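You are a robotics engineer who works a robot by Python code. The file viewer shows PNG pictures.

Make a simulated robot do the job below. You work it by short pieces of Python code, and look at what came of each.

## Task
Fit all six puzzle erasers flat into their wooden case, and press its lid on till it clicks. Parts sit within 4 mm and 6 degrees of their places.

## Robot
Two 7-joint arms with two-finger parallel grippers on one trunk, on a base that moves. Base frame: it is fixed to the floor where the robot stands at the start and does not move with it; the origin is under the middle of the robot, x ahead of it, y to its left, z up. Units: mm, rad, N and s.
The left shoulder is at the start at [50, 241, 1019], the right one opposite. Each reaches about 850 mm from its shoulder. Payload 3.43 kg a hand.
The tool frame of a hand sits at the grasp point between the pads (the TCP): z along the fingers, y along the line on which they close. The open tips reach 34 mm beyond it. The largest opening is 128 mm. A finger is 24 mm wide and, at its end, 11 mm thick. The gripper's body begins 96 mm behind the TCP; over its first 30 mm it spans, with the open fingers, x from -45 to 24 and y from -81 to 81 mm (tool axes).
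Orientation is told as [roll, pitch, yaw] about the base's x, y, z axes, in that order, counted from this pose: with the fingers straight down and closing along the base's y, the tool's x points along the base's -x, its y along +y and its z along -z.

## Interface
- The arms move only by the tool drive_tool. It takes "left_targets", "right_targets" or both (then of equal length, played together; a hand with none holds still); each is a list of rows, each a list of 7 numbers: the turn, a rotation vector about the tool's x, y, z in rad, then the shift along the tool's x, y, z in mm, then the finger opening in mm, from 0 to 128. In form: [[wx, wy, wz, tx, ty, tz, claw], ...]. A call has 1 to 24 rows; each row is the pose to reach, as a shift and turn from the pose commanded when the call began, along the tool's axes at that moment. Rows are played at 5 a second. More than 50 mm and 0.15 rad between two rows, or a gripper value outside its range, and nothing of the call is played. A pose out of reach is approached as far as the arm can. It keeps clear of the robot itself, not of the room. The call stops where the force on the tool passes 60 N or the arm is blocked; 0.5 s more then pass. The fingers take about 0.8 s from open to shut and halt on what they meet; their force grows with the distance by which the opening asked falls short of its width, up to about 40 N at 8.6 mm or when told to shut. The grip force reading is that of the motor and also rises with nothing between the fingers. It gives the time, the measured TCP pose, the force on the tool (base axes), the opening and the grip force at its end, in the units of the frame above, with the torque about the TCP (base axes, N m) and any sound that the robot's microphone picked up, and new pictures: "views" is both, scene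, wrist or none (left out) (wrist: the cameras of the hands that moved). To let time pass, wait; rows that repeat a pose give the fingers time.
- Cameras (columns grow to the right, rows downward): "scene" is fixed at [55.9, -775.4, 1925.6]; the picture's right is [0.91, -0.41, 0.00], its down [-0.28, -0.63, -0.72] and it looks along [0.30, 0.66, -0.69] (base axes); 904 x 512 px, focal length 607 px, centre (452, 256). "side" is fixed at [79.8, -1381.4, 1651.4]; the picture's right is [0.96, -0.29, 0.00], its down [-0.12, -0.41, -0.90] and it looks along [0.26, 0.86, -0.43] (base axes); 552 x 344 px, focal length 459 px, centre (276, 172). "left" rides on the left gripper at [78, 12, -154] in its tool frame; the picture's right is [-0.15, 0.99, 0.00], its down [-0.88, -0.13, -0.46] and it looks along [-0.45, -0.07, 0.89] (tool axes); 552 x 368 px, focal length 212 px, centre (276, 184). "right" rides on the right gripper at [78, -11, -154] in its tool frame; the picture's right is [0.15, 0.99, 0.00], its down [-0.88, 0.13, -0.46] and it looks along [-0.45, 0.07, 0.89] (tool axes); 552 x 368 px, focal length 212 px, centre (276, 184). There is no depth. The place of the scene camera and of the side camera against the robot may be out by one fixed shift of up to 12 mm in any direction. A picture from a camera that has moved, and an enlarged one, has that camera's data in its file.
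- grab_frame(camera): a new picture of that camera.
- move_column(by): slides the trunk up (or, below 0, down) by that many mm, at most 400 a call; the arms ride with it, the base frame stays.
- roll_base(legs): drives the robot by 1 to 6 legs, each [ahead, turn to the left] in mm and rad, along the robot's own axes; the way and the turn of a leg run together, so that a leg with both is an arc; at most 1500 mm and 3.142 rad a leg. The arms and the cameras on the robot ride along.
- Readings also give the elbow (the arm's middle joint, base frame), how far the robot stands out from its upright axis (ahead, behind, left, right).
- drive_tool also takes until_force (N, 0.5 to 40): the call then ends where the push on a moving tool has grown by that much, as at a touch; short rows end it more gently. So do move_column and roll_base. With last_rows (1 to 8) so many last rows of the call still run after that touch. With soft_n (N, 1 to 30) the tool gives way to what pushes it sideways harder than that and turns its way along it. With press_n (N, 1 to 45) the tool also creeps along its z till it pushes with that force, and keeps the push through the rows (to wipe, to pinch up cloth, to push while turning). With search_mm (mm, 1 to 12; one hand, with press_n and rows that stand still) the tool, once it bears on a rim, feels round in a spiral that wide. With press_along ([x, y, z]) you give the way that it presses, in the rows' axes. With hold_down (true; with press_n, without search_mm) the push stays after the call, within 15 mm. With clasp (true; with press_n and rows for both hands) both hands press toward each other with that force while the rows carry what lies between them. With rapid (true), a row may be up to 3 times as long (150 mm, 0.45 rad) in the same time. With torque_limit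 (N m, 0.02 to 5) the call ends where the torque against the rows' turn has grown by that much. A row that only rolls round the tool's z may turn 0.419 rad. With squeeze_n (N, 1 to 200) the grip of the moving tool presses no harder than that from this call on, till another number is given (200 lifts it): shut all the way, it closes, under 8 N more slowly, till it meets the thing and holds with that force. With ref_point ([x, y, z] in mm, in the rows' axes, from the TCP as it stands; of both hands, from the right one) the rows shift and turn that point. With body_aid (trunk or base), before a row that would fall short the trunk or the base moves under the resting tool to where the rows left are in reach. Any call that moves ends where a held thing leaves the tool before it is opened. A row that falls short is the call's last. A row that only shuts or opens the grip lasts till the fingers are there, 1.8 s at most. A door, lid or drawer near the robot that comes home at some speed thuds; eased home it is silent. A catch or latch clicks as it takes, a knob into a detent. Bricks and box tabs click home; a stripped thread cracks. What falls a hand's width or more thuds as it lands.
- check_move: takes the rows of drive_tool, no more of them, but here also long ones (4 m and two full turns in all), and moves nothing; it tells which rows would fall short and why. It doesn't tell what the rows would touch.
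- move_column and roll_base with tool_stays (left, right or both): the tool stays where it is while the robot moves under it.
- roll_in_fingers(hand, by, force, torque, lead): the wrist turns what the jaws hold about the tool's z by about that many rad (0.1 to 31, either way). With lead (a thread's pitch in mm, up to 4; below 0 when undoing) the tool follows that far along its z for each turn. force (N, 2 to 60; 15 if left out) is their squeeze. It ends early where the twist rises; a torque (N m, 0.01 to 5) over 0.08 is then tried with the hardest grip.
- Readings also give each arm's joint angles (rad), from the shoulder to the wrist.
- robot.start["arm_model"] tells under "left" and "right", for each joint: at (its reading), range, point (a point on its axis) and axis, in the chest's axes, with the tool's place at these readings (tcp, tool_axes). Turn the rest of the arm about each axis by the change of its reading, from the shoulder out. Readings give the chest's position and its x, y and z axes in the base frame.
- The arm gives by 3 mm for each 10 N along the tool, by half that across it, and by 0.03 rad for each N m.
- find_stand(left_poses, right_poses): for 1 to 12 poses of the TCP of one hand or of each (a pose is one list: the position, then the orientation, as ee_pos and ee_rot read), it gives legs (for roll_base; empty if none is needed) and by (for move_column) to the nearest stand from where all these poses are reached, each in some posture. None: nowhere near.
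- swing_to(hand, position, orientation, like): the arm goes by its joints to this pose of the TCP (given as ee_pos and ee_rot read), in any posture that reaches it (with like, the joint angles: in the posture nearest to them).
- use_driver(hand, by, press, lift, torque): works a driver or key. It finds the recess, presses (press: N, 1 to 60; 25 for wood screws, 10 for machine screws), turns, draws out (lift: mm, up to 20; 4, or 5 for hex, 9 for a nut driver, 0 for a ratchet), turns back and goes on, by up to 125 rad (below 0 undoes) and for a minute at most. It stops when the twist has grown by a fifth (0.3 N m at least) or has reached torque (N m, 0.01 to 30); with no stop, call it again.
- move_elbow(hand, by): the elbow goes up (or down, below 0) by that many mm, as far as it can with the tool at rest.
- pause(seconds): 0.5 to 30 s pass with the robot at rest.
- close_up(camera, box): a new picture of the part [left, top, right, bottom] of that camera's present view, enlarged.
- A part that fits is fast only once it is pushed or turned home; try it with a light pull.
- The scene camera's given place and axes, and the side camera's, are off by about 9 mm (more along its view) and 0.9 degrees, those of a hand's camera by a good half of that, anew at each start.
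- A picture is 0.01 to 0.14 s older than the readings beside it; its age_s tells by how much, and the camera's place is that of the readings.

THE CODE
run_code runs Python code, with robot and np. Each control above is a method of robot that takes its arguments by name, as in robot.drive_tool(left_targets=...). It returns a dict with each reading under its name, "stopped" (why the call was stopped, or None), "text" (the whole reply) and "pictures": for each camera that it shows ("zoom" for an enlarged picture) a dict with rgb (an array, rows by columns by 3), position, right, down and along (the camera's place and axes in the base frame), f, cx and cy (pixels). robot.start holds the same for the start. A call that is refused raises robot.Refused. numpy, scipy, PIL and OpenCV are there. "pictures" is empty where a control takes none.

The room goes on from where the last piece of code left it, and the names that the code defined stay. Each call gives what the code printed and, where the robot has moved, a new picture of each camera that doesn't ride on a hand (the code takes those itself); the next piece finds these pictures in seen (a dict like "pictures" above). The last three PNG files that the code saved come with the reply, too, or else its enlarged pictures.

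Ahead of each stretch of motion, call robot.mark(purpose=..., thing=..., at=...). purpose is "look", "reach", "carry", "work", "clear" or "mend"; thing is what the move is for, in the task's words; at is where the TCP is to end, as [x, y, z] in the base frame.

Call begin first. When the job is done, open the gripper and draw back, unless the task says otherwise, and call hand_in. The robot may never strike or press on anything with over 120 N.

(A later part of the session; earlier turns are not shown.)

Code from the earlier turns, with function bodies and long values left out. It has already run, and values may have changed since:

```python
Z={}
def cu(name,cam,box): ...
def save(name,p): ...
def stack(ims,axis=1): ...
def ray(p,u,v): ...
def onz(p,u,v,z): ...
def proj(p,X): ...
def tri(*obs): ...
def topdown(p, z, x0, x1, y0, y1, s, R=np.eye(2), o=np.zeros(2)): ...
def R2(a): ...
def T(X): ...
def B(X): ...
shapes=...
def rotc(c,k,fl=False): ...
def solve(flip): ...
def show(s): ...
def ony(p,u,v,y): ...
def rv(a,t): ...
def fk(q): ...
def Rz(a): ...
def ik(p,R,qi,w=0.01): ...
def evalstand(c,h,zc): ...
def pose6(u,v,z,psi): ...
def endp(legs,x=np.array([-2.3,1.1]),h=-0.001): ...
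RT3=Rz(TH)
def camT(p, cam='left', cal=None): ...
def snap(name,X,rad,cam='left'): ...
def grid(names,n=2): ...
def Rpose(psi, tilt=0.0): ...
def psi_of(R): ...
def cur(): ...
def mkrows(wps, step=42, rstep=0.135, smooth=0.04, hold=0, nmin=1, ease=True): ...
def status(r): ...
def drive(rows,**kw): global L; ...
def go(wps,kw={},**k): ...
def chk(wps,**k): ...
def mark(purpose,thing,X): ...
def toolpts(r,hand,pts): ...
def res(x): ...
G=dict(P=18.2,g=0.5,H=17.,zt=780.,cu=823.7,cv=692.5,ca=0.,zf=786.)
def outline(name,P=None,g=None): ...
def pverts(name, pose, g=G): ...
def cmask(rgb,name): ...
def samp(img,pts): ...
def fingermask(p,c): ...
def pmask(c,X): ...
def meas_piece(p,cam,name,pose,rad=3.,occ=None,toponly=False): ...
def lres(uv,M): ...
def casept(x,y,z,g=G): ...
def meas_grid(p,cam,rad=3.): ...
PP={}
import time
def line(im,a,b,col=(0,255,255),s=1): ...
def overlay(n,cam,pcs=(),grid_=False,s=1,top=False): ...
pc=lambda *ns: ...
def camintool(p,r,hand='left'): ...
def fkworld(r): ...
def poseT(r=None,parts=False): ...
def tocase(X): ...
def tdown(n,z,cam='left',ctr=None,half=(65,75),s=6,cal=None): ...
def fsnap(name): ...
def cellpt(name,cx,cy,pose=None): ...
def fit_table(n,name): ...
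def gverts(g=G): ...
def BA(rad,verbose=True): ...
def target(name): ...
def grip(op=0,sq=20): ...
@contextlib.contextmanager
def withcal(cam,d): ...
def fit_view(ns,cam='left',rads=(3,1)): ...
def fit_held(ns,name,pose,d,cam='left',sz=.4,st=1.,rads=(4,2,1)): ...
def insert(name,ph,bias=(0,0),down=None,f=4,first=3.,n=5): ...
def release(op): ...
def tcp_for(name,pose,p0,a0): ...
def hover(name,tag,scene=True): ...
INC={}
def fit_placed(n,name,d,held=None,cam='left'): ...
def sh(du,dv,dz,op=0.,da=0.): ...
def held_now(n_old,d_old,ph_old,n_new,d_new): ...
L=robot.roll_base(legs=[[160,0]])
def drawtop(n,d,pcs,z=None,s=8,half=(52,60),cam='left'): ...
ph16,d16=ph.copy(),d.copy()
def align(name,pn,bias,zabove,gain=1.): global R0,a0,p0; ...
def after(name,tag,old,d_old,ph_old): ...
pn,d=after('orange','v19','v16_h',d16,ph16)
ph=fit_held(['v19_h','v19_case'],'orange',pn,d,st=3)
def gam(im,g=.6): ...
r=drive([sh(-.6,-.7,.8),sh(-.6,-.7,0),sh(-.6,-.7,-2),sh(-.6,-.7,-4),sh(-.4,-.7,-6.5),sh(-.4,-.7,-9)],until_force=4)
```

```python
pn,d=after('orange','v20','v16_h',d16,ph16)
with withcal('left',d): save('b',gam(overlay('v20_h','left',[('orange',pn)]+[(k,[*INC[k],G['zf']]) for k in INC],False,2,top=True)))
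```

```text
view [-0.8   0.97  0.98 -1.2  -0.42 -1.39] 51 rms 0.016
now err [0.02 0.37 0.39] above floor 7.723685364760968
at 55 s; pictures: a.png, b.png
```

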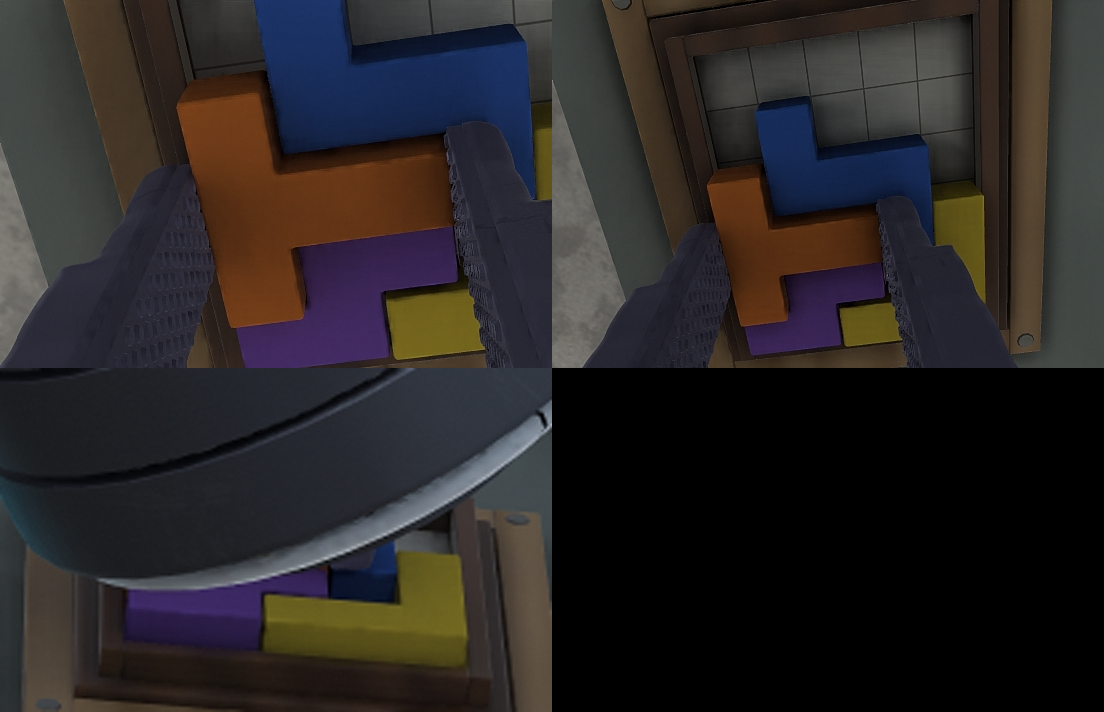

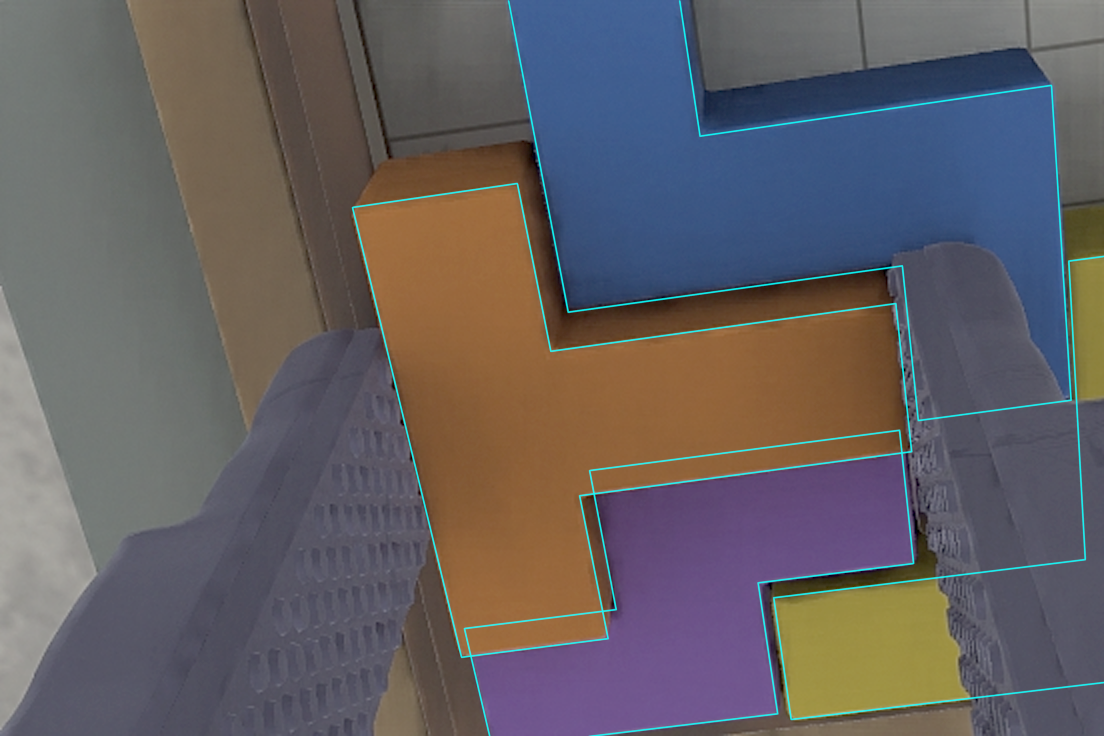

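```python
p0,R0,a0=cur()
mark('clear','orange puzzle eraser',p0+[0,0,55])
drive([sh(0,0,-.6,62)]);print(L['text'][-200:])
go([(p0[0],p0[1],p0[2]+20,a0,62),(p0[0]+25,p0[1]-5,p0[2]+55,a0+3,95)],step=28)
```

```text
robot x, y, heading: [601.7, -87.9, -0.711]
stands out: [504.0, 280.0, 634.0, 493.0]
chest position: [597.7, -86.3, 1193.9]
chest axes: [[0.7584, -0.6518, 0.0], [0.6518, 0.7584, 0.0], [0.0, 0.0, 1.0]]
t 57.5 stop None | pos [827.   678.94 901.25] psi 273.17 lean [-0.11 -0.13] F [-0.27  0.09  1.2 ] M [-0.02 -0.03 -0.03] open 94.8 0.0
   q [ 1.5   2.38 -1.75  2.21 -1.67  1.35  1.71] elbow [ 533.  684. 1205.] chest [ 573.  189. 1194.]
    {"left joints allow a turn about the tool's z of": [4.712, -1.222]}
at 57 s; pictures: scene, side
```

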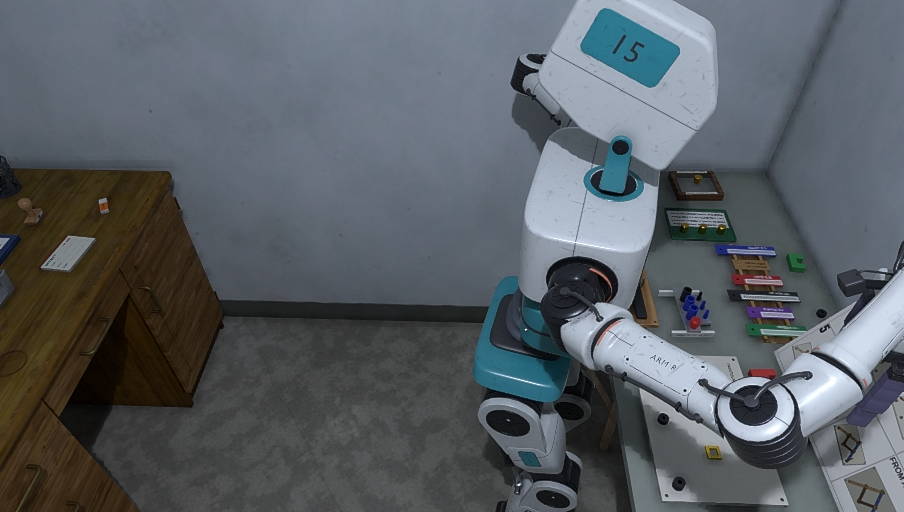

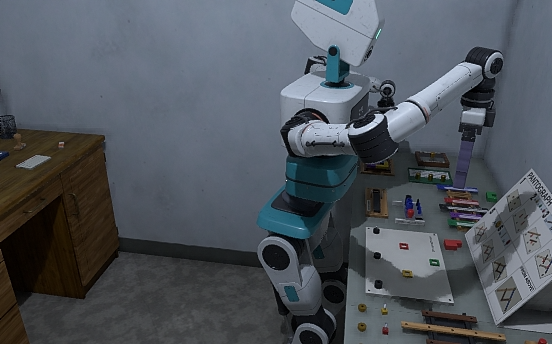

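```python
snap('v21_case',[G['cu'],G['cv'],G['zf']+5],[50,58]);snap('v21_all',[G['cu'],G['cv'],G['zf']],[72,82]);snap('v21_b',casept(0,30,795),[45,28]);snap('sd_h',[G['cu'],G['cv'],805],52,'side')
d21=fit_view(['v21_case','v21_b'])
for k in('yellow','purple','blue','orange'): INC[k]=fit_placed('v21_case',k,d21)
save('a',drawtop('v21_case',d21,[(k,target(k),(255,255,255)) for k in shapes]));save('b',gam(grid(['v21_case','v21_all','sd_h']),.75))
pg=PP['green'];gg=pg[:2]+R2(np.radians(pg[2]))@[-4,0]
chk([(*gg,880,360+pg[2],70),(*gg,826,360+pg[2],70)])
chk([(gg[0]-10,gg[1],880,360+pg[2],70,5),(gg[0]-3,gg[1],826,360+pg[2],70,5)])
def ikT(X,R,qi=None,w=.01):
    C=RT3.T@np.array(L['chest axes']).T;o=T(L['chest position'])
    q,e=ik(C.T@(np.array(X)-o),C.T@R,np.array(L['left_joint angles']) if qi is None else qi,w);return q,e,C@fk(q)[2][3]+o
print(ikT([*gg,826],Rpose(351.3),np.array([1,.5,0,.6,-2.8,1.6,2.8])))
print(Rpose(0,10))
```

```text
view [-0.6   0.1  -0.2   0.06 -0.51 -3.63] 110 rms 0.015
placed yellow err [-0.11 -0.07  0.2 ] 86 rms 0.13
placed purple err [-0.38  0.89  0.25] 53 rms 0.24
placed blue err [0.32 0.91 0.47] 90 rms 0.19
placed orange err [-0.32  0.34  0.36] 71 rms 0.13
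14 every row is in reach
14 every row is in reach
(array([ 0.92,  0.41, -0.04,  0.76, -2.86,  1.71,  2.97]), np.float64(0.030952409531923023), array([ 942.77,  470.84, 1037.97]))
[[-0.98  0.    0.17]
 [ 0.    1.    0.  ]
 [-0.17  0.   -0.98]]
at 57 s; pictures: scene, side, a.png, b.png
```

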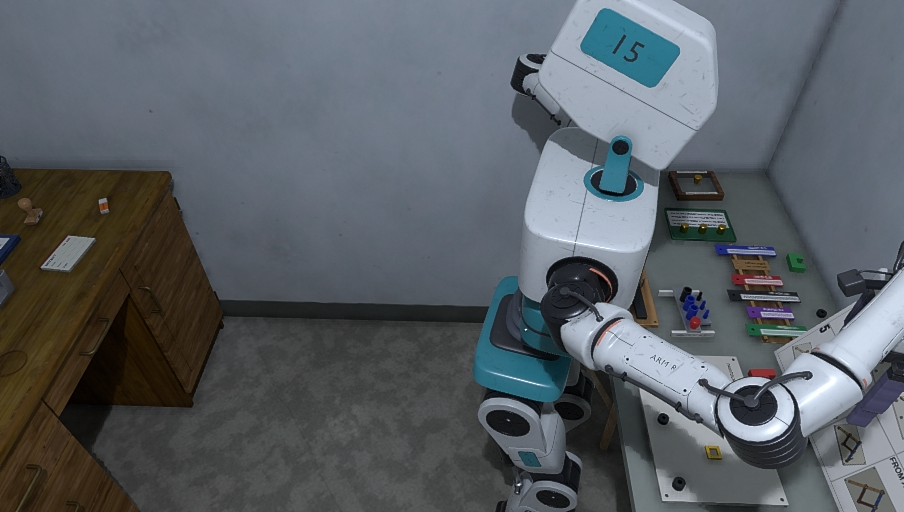

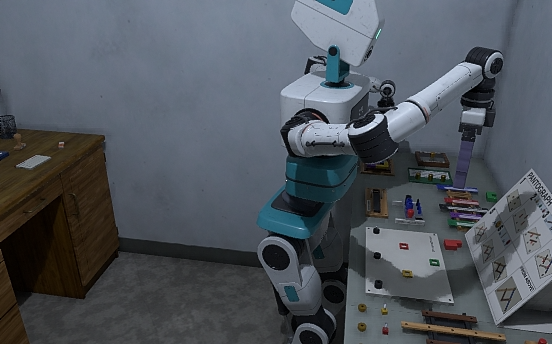

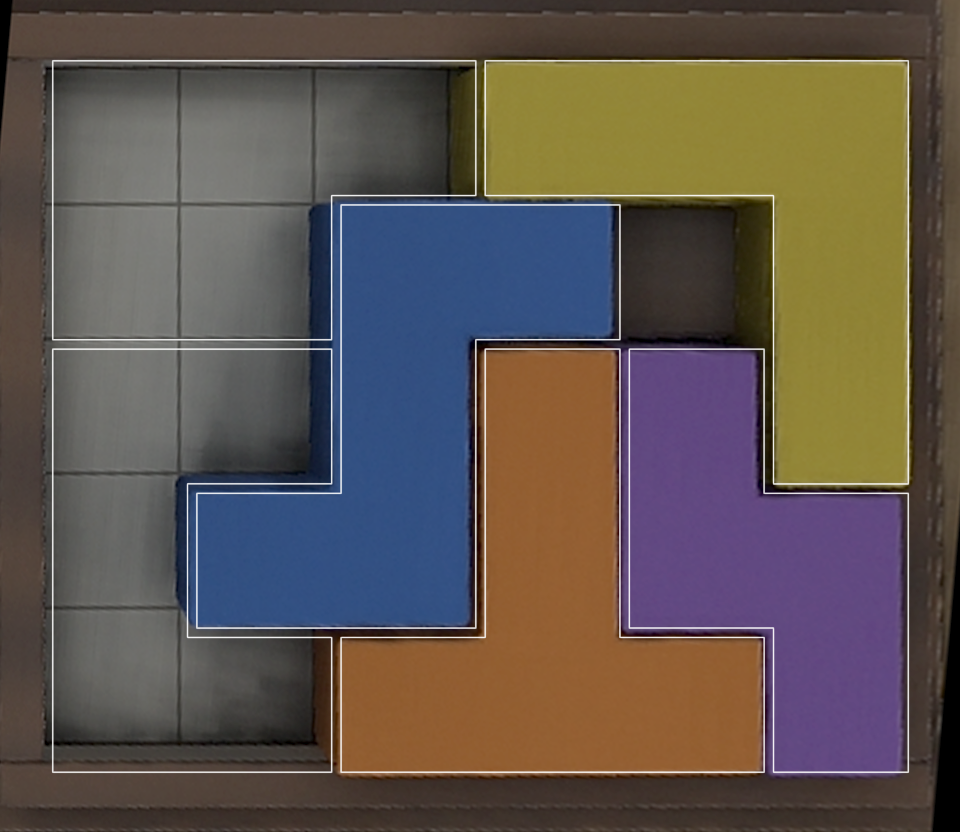

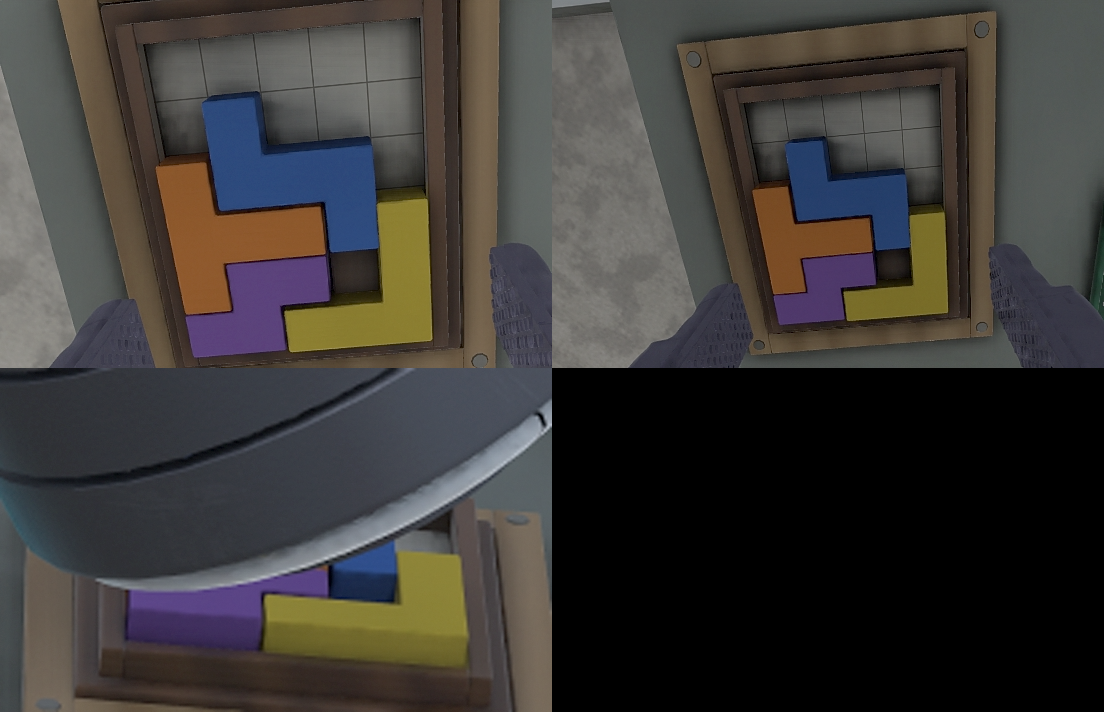

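```python
TILT=4.;psi=360+pg[2]
tip=np.r_[pg[:2]+R2(np.radians(pg[2]))@[-2,0],G['zt']+17.1-7.2];gt=tip-34*Rpose(psi,TILT)[:,2];print(gt)
mark('reach','green puzzle eraser',gt)
w=[(gt[0]-28,gt[1]+4,gt[2]+45,psi,70,TILT)]
chk(w+[(*gt,psi,70,TILT)],step=32)
go(w,step=32)
```

```text
[1241.84  481.99  825.07]
17 every row is in reach
t 62.9 stop None | pos [1213.75  488.03  868.73] psi 351.55 lean [ 0.3 -3.6] F [-0.09 -0.49  0.6 ] M [ 0.   -0.01  0.  ] open 71.1 0.1
   q [ 0.76  0.44  0.05  1.17 -2.83  1.91  3.01] elbow [ 917.  490. 1004.] chest [ 573.  189. 1194.]
    {"left joints allow a turn about the tool's z of": [6.283, 0.0]}
at 63 s; pictures: scene, side
```

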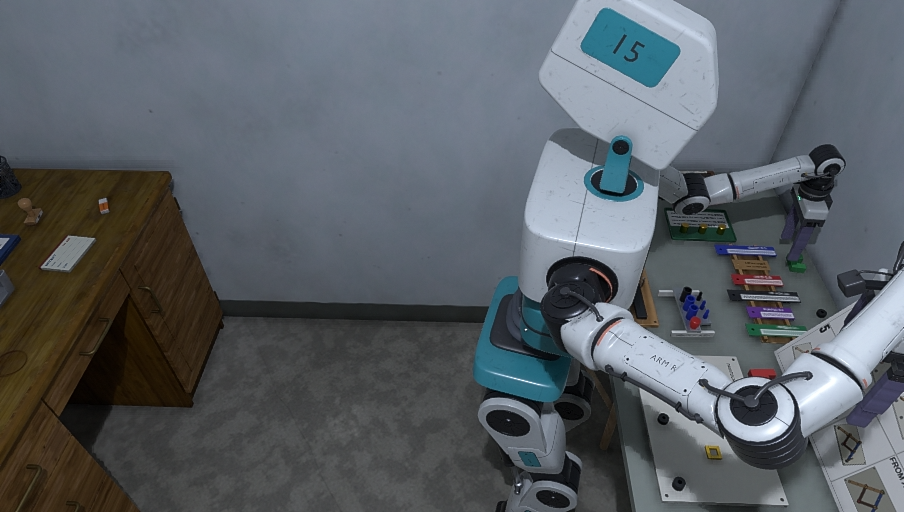

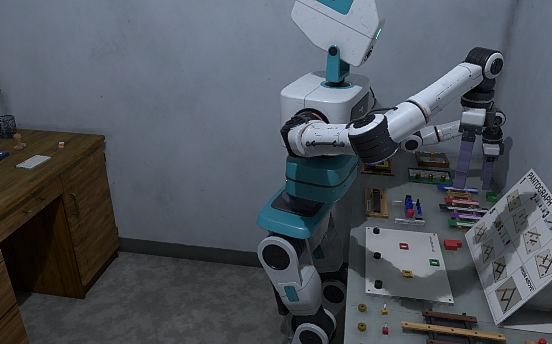

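```python
snap('v22_g',[*pg[:2],790],45);pq=fit_table('v22_g','green')
snap('sc_g',[1260,480,930],130,'scene');snap('sd_g',[1260,480,930],150,'side')
save('a',stack([grid(['v22_g','v22_g_full']),Z['sc_g']['rgb'],Z['sd_g']['rgb']],0))
psi=360+pq[2];tip=np.r_[(pq[:2]+pg[:2])/2+R2(np.radians(pq[2]))@[-2,0],G['zt']+17.1-7.2];gt=tip-34*Rpose(psi,TILT)[:,2];print(gt)
w=[(gt[0]-2,gt[1],gt[2]+18,psi,70,TILT),(*gt,psi,70,TILT)];chk(w,step=14)
```

```text
green [1246.82  480.33   -8.43] 162 rms 0.32
[1242.17  481.47  825.07]
5 every row is in reach
at 63 s; pictures: scene, side, a.png
```

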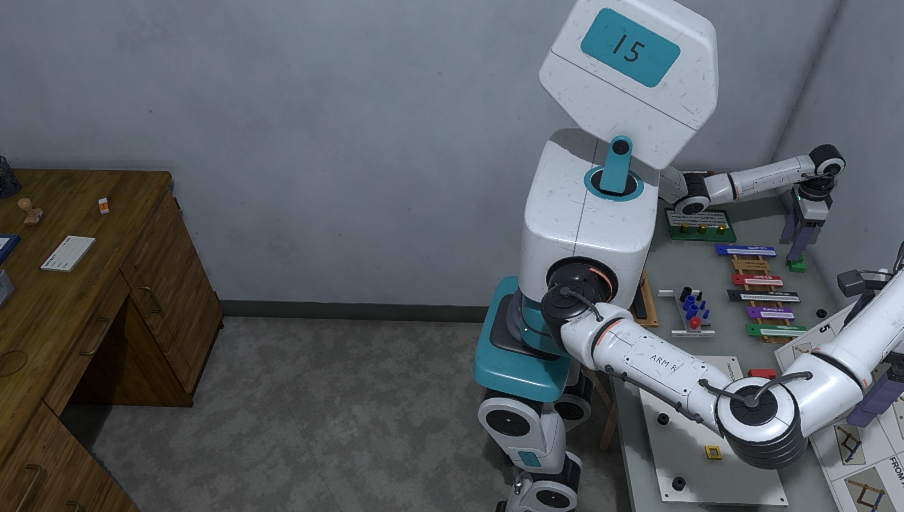

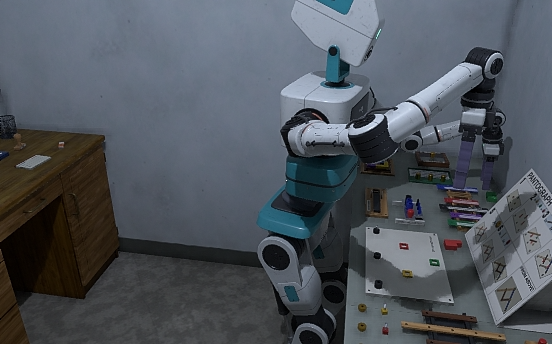

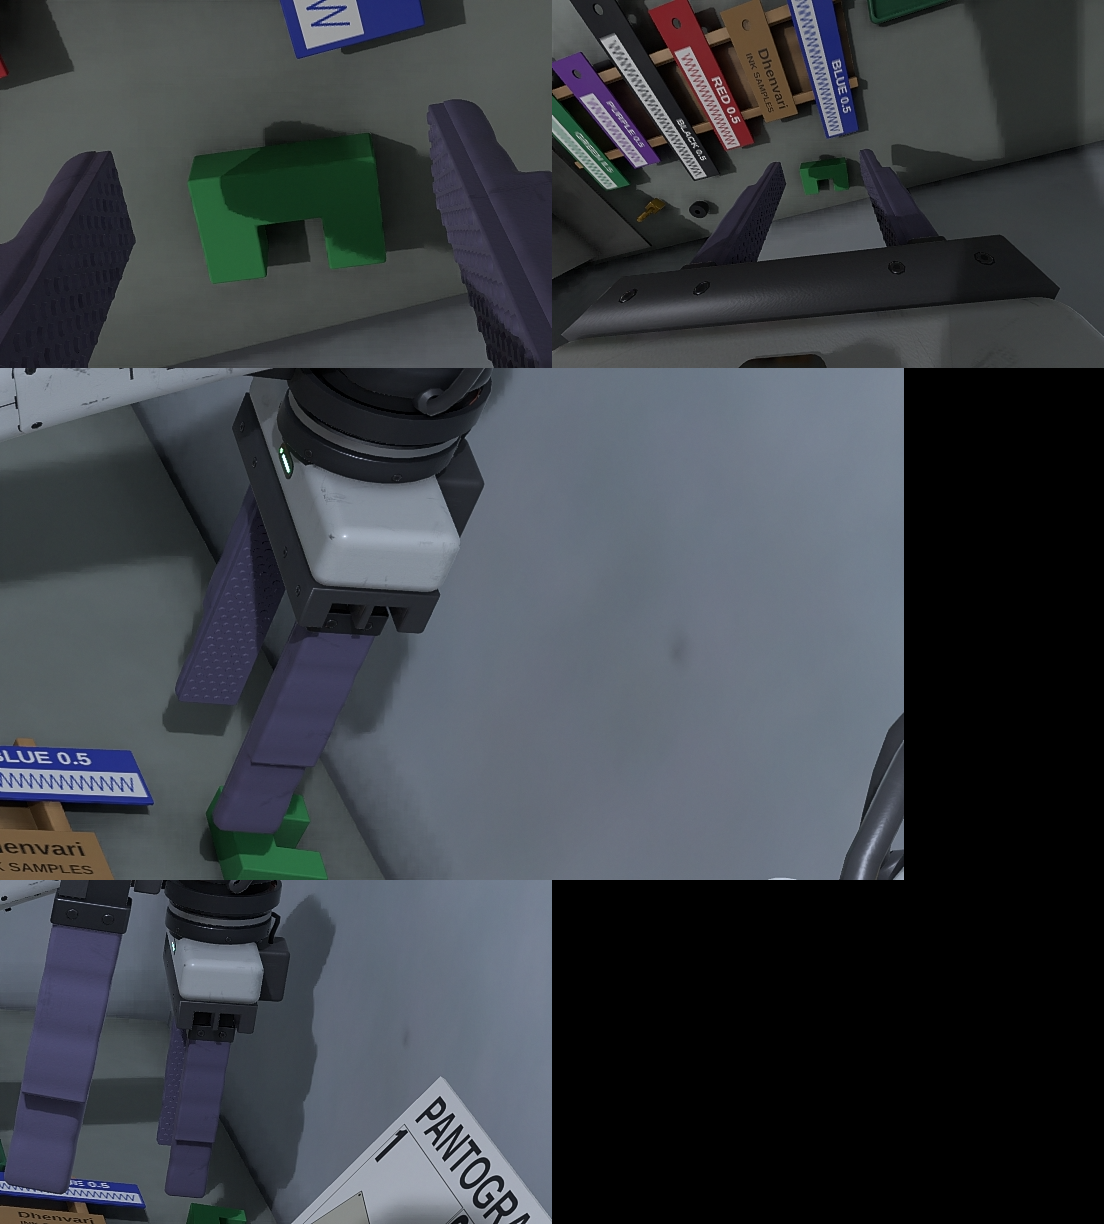

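```python
go(w,kw=dict(until_force=8),step=14)
time.sleep(.3)
snap('v23_g',[*pg[:2],790],40);pq=fit_table('v23_g','green')
p0,R0,a0=cur();tp=p0+34*R0[:,2];off=R2(-np.radians(pq[2]))@(tp[:2]-pq[:2]);print('offset',off,a0-360-pq[2],'depth',G['zt']+17.1-tp[2])
snap('sc_g',[*pg[:2],805],45,'scene')
save('a',grid(['v23_g','sc_g'],1))
tg,at=tcp_for('green',pq,p0,a0);dz=G['zf']-G['zt'];zg=p0[2];print(tg,at)
w=[(p0[0]-8,p0[1],zg+55,a0-2,0,TILT),(*tg,zg+68,at,0,TILT),(*tg,zg+dz+21,at,0,TILT)]
chk(w,step=32,smooth=.03)
```

```text
t 65.5 stop None | pos [1243.12  481.07  824.88] psi 351.48 lean [-0.47 -4.06] F [0.49 0.13 0.2 ] M [ 0.   -0.01  0.  ] open 71.1 0.1
   q [ 0.83  0.43 -0.05  0.92 -2.81  1.7   3.01] elbow [ 929.  481. 1021.] chest [ 573.  189. 1194.]
    {"left joints allow a turn about the tool's z of": [6.283, 0.0]}
green [1246.16  481.1    -8.59] 142 rms 0.31
offset [-0.6 -0.2] 0.0687254168917768 depth 7.383320679276267
[801.81 734.76] 269.97490411156343
20 every row is in reach
at 66 s; pictures: scene, side, a.png
```

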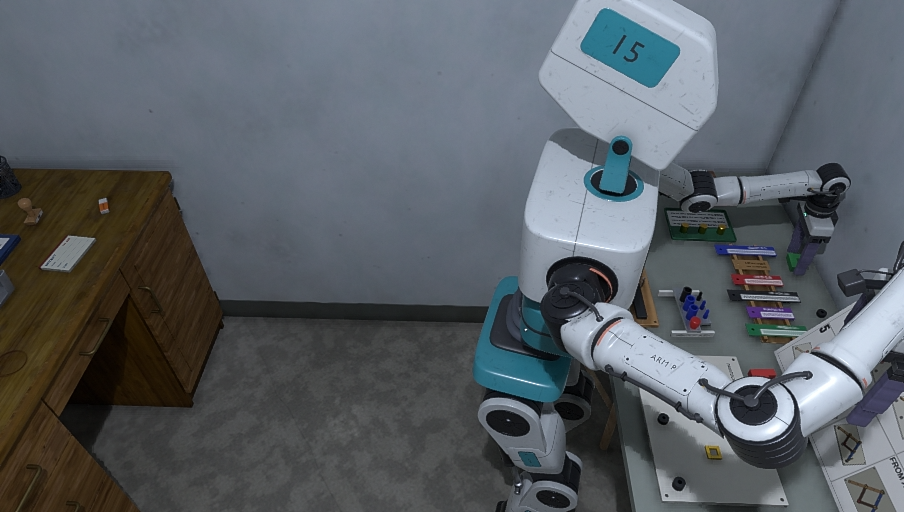

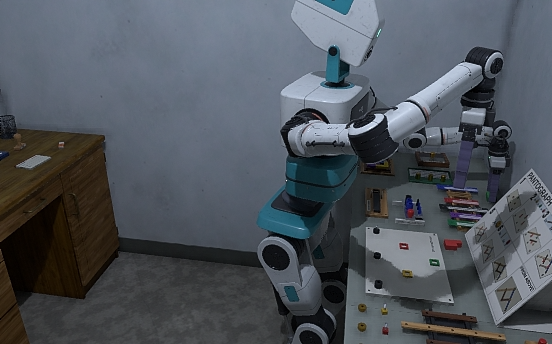

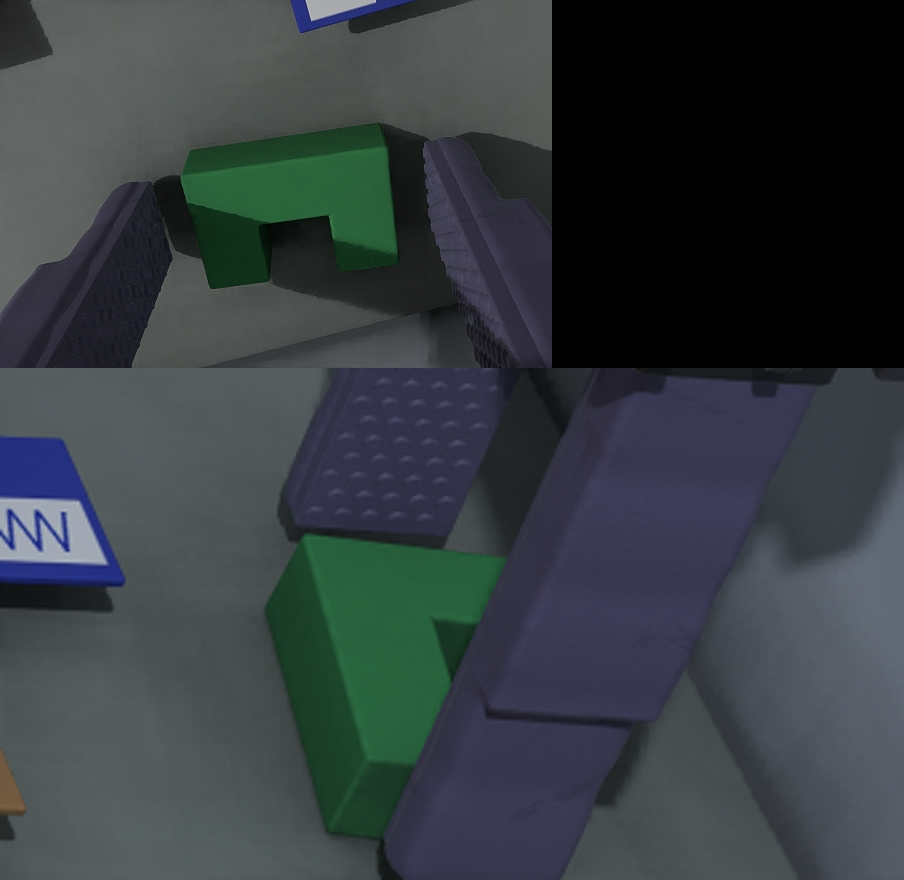

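```python
z1=poseT()[0][2]
r=drive([[0,0,0,0,0,0,0]],squeeze_n=20);status(r)
zg=(poseT()[0][2]+z1)/2;tg=tg+[.1,.4]
w=[(p0[0]-8,p0[1],zg+55,a0-2,0,TILT),(*tg,zg+68,at,0,TILT),(*tg,zg+dz+22,at,0,TILT)]
if 50<L['left_opening']<55 and L['left_grasp_force']>8:
    mark('carry','green puzzle eraser',(*tg,zg+dz))
    go(w,step=30,smooth=.03)
```

```text
t 66.9 stop None | pos [1243.04  480.73  824.64] psi 351.46 lean [-0.44 -4.06] F [ 0.18  0.76 -0.3 ] M [-0.02  0.   -0.01] open 52.8 20.0
   q [ 0.83  0.43 -0.05  0.92 -2.81  1.7   3.01] elbow [ 930.  481. 1017.] chest [ 573.  189. 1194.]
    {'left_mean force': [0.13, -0.22, -0.29], 'right_mean force': [0.08, -0.23, 0.01], "left joints allow a turn about the tool's z of": [6.283, 0.0]}
t 71.5 stop None | pos [801.9  737.72 856.15] psi 269.96 lean [ 0.15 -4.55] F [-0.58 -0.4  -1.3 ] M [-0.04 -0.01 -0.01] open 52.8 20.0
   q [-0.97  0.57  1.23  1.93 -1.96  1.78  1.24] elbow [ 530.  639. 1045.] chest [ 573.  189. 1194.]
    {"left joints allow a turn about the tool's z of": [4.189, -1.745]}
at 72 s; pictures: scene, side
```

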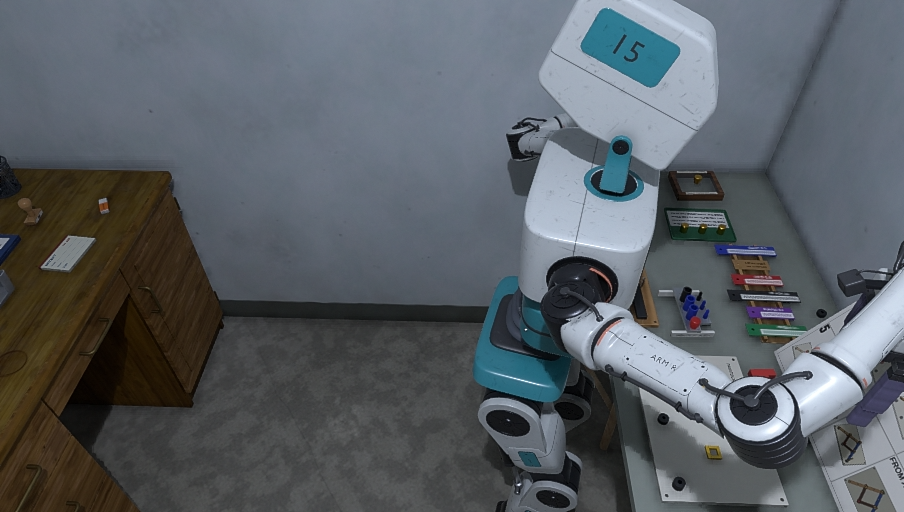

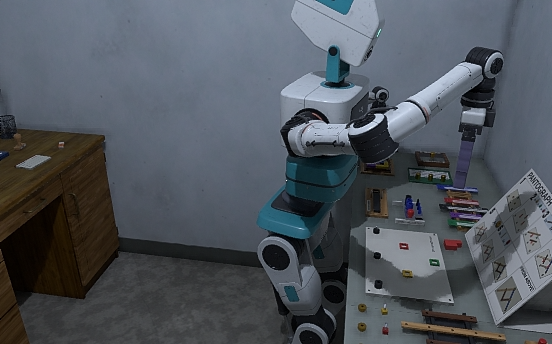

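```python
ph,d=hover('green','v24',scene=False)
for k in INC: print(fit_placed('v24_case',k,d,('green',ph))-INC[k])
with withcal('left',d): save('b',gam(overlay('v24_case','left',[('green',ph)]+[(k,[*INC[k],G['zf']]) for k in INC],False,2,top=True)))
```

```text
view [-0.23 -0.68  0.14  1.07 -0.41 -0.12] 26 rms 0.102
green [801.95 734.97 -90.05 812.65   0.06   0.12] 189 rms 0.15 err [-0.34  3.22  0.04] above floor 19.7
placed yellow err [-0.65 -0.17  0.01] 22 rms 0.04
[-0.53 -0.1  -0.19]
placed purple err [-0.41  0.82  0.15] 50 rms 0.31
[-0.02 -0.07 -0.1 ]
placed blue err [0.06 0.86 0.09] 39 rms 0.34
[-0.27 -0.05 -0.38]
placed orange err [-0.47  0.35  0.15] 63 rms 0.16
[-0.15  0.01 -0.21]
at 72 s; pictures: a.png, b.png
```

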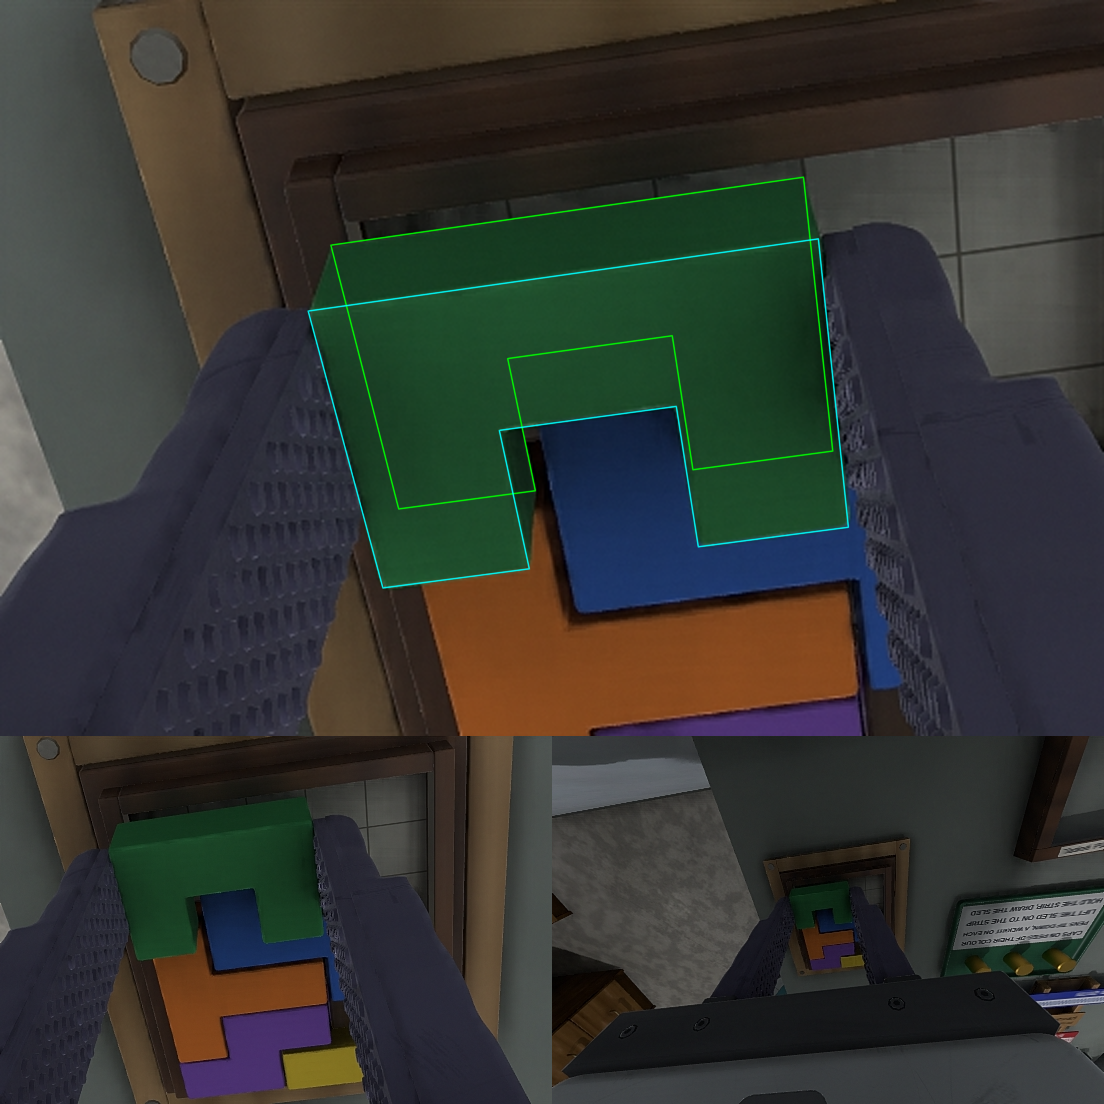

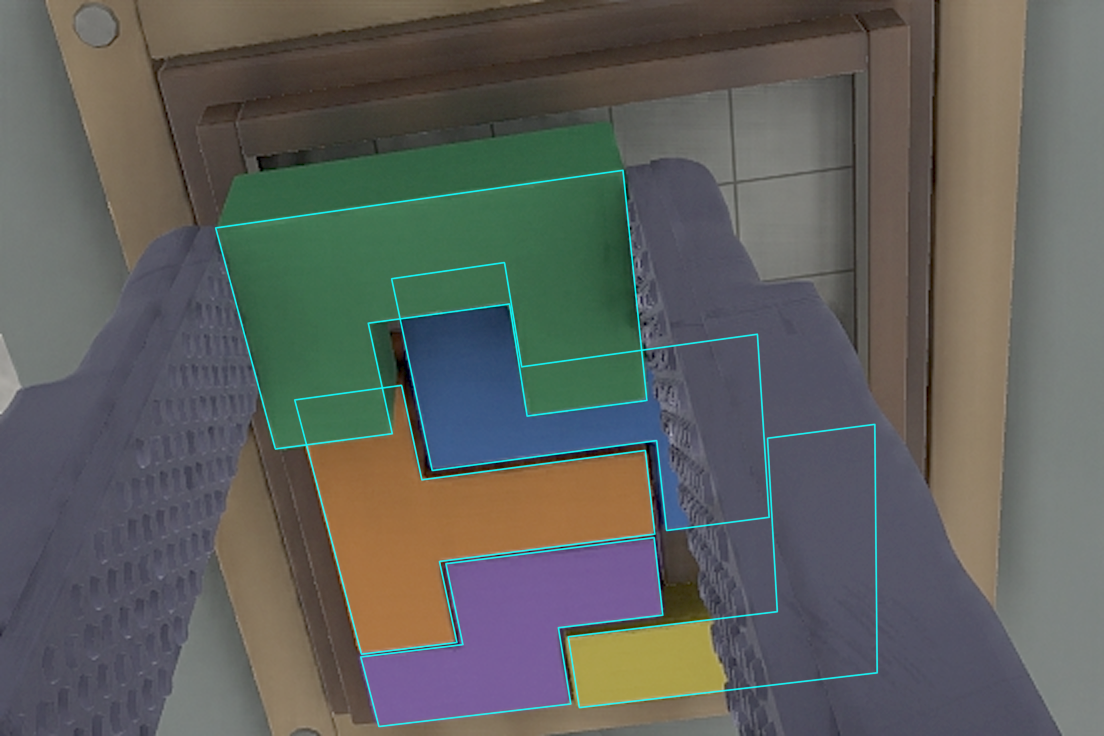

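```python
ph24,d24=ph.copy(),d.copy()
p0,R0,a0=cur()
r=drive([sh(.3,-1.9,-.3,0.,.15),sh(.3,-2,-2.5,0.,.15),sh(.3,-2.3,-5.5,0.,.15),sh(.3,-2.9,-8.5,0.,.15)],until_force=4);status(r)
```

```text
t 72.8 stop None | pos [802.57 734.88 848.11] psi 270.02 lean [ 0.18 -4.49] F [-0.54  0.4  -0.4 ] M [-0.02  0.   -0.01] open 52.8 19.9
   q [-0.96  0.56  1.21  1.94 -1.97  1.76  1.24] elbow [ 528.  635. 1044.] chest [ 573.  189. 1194.]
    {"left joints allow a turn about the tool's z of": [4.189, -1.92]}
at 73 s; pictures: scene, side
```

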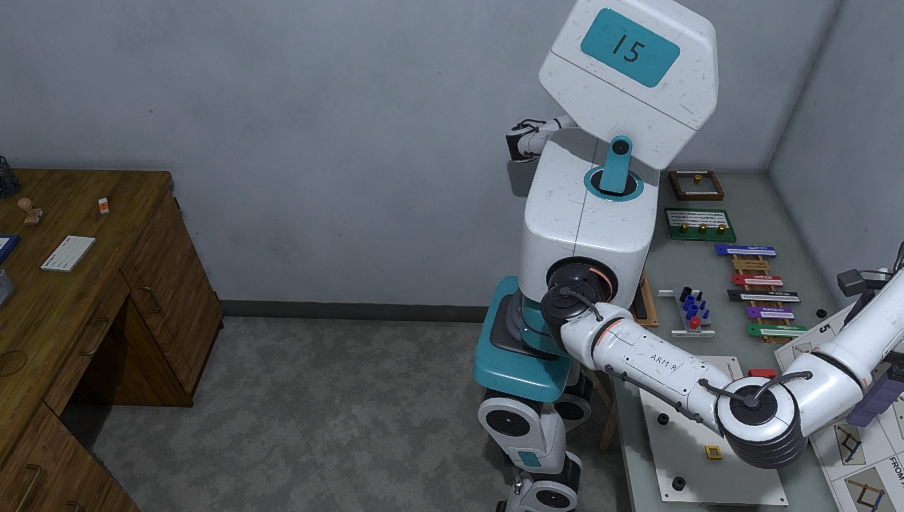

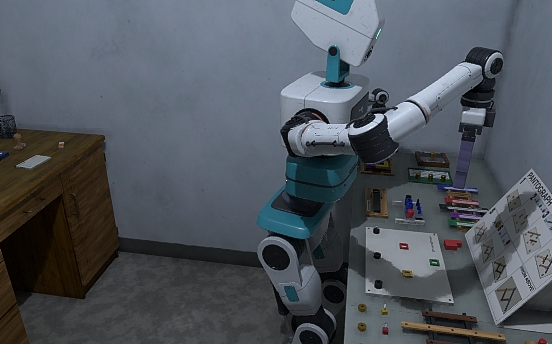

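```python
pn,d=after('green','v25','v24_h',d24,ph24)
for k in INC: print(fit_placed('v25_case',k,d,('green',pn))-INC[k])
```

```text
view [-0.01  0.39  0.1  -0.57 -0.07  0.06] 27 rms 0.019
now err [ 0.02 -0.4   0.21] above floor 11.871494980538955
placed yellow err [-0.42 -0.31  0.01] 23 rms 0.03
[-0.31 -0.24 -0.19]
placed purple err [-0.15  0.69  0.39] 51 rms 0.32
[ 0.24 -0.21  0.14]
placed blue err [0.3  0.27 0.24] 33 rms 0.03
[-0.03 -0.64 -0.23]
placed orange err [-0.29  0.18  0.32] 64 rms 0.15
[ 0.03 -0.16 -0.04]
at 73 s; pictures: a.png
```

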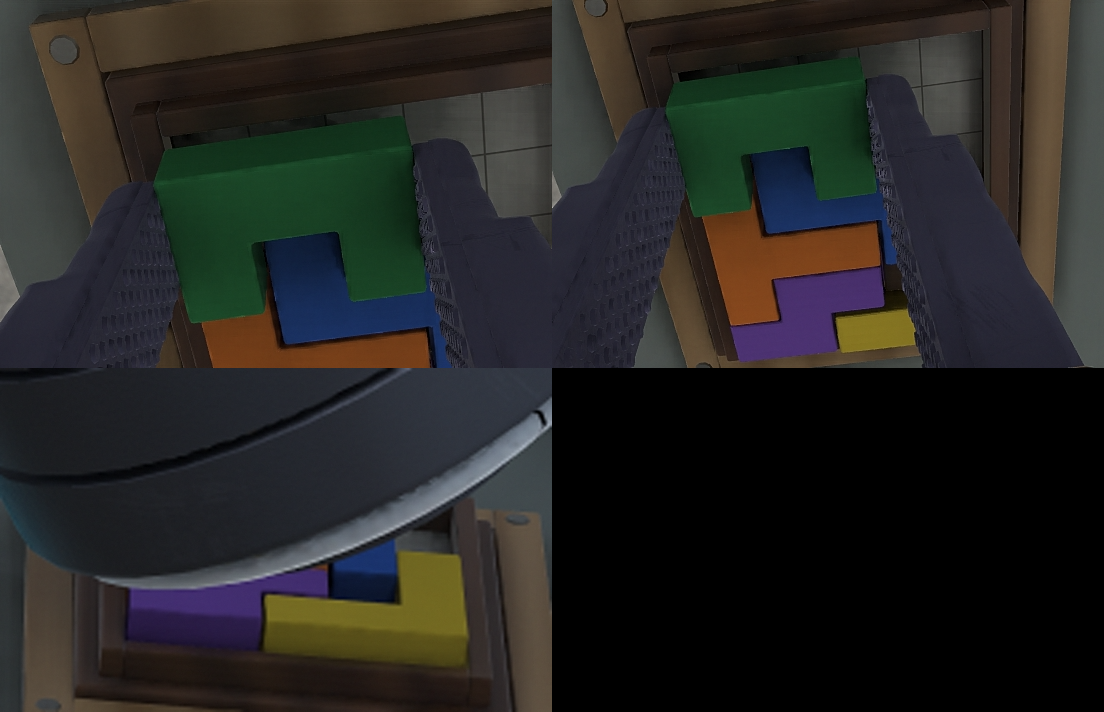

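```python
align('green',pn,np.array([-.2,.1,.1]),.8)
time.sleep(.4)
pn,d=after('green','v26','v24_h',d24,ph24)
```

```text
shift [-0.21  0.5 ] -0.10680005822008809 -11.071494980539
t 74.2 stop None | pos [802.33 735.79 837.62] psi 269.97 lean [ 0.1  -4.56] F [-0.81 -0.63 -0.5 ] M [-0.03  0.02  0.  ] open 52.8 19.0
   q [-0.96  0.56  1.18  1.92 -1.99  1.74  1.23] elbow [ 527.  635. 1041.] chest [ 573.  189. 1194.]
    {"left joints allow a turn about the tool's z of": [4.189, -1.92]}
view [-0.16  0.63  0.07 -0.76 -0.3   0.08] 23 rms 0.016
now err [-0.35  0.73  0.13] above floor 2.0459637502436863
at 74 s; pictures: scene, side, a.png
```

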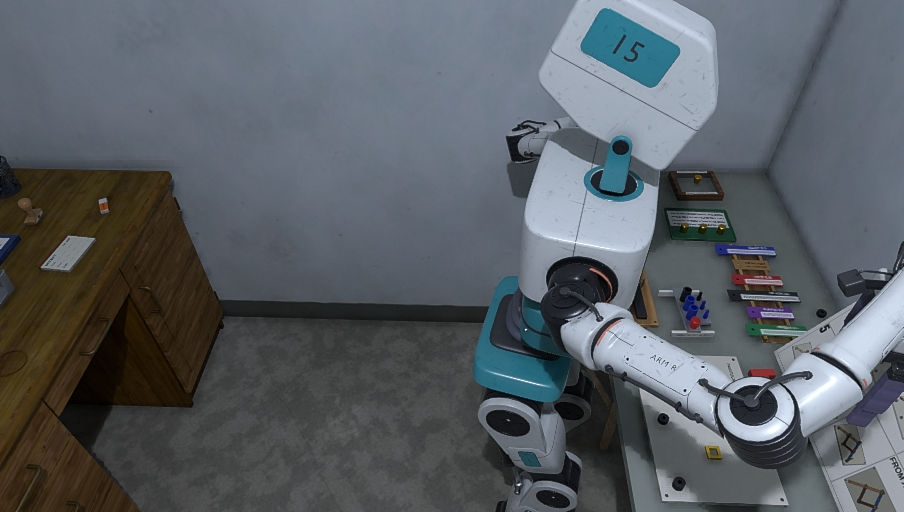

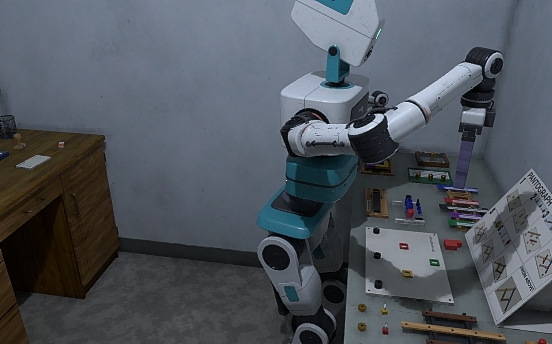

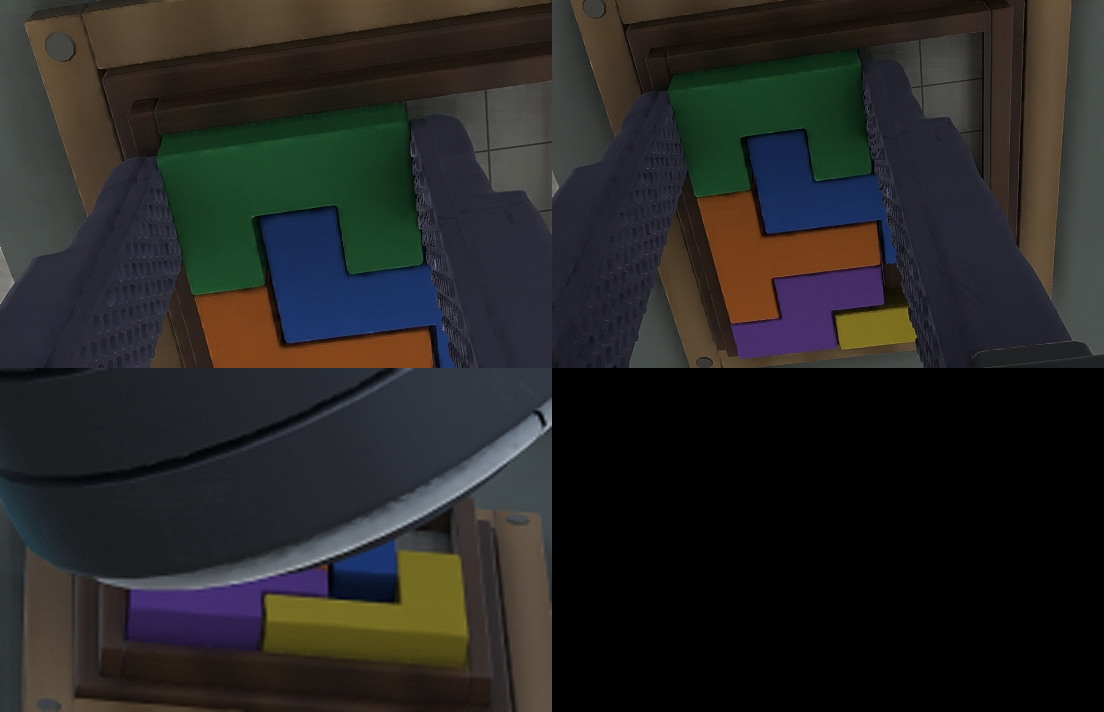

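```python
p0,R0,a0=cur()
mark('clear','green puzzle eraser',p0+[0,0,60])
drive([sh(0,-.3,-1.,62)])
go([(p0[0],p0[1],p0[2]+25,a0,62,TILT),(p0[0]+35,p0[1]-30,p0[2]+65,a0-8,90,0)],step=28)
time.sleep(.5)
snap('v27_case',[G['cu'],G['cv'],G['zf']+5],[50,58]);snap('v27_all',[G['cu'],G['cv'],G['zf']],[72,82]);snap('v27_b',casept(27,30,795),[28,32]);snap('sd_h',[G['cu'],G['cv'],805],52,'side')
d27=fit_view(['v27_case','v27_b'])
for k in('yellow','purple','blue','orange','green'): INC[k]=fit_placed('v27_case',k,d27)
save('a',drawtop('v27_case',d27,[(k,target(k),(255,255,255)) for k in shapes]));save('b',gam(grid(['v27_case','v27_all','v27_b','sd_h']),.75))
print('pen top',tri((camT(Z['under'],'scene'),611,109),(camT(Z['s_all'],'side'),215,164)))
pr=PP['red'];gr=cellpt('red',.6,.5);psi=180+pr[2];ZG=G['zt']+17.1+34-5.5
w=[(1010,480,905,235,60),(*gr,ZG+55,psi,52),(*gr,ZG,psi,52)];chk(w,step=34,smooth=.03)
```

```text
t 76.3 stop None | pos [838.12 705.16 900.9 ] psi 261.89 lean [0.37 0.02] F [-0.09 -0.27  0.8 ] M [-0.01  0.04 -0.02] open 89.7 0.1
   q [-0.97  0.68  1.24  2.1  -1.94  1.87  1.34] elbow [ 551.  661. 1058.] chest [ 573.  189. 1194.]
    {"left joints allow a turn about the tool's z of": [4.363, -1.745]}
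view [ 0.19  0.95  0.91 -1.5   0.57 -0.36] 50 rms 0.027
placed yellow err [-0.07 -0.2   0.19] 88 rms 0.19
placed purple err [-0.35  0.83  0.17] 47 rms 0.17
placed blue err [0.19 0.3  0.31] 66 rms 0.23
placed orange err [-0.34  0.29  0.31] 57 rms 0.06
placed green err [-0.51  0.44 -0.01] 62 rms 0.13
pen top (array([924.04, 339.91, 828.78]), [np.float64(0.5929679598169876), np.float64(0.5929679598168035)])
22 left hand would fall short: row 16, 17, 18, 19, 20, 21, 22 (row 16: joint 1, 2 at its end (1 is at the shoulder); short by 11.0 mm and 0.017 rad; another posture of the arm reaches the last pose; with body_aid the robot looks for a place from which the rows are in reach)
at 76 s; pictures: scene, side, a.png, b.png
```

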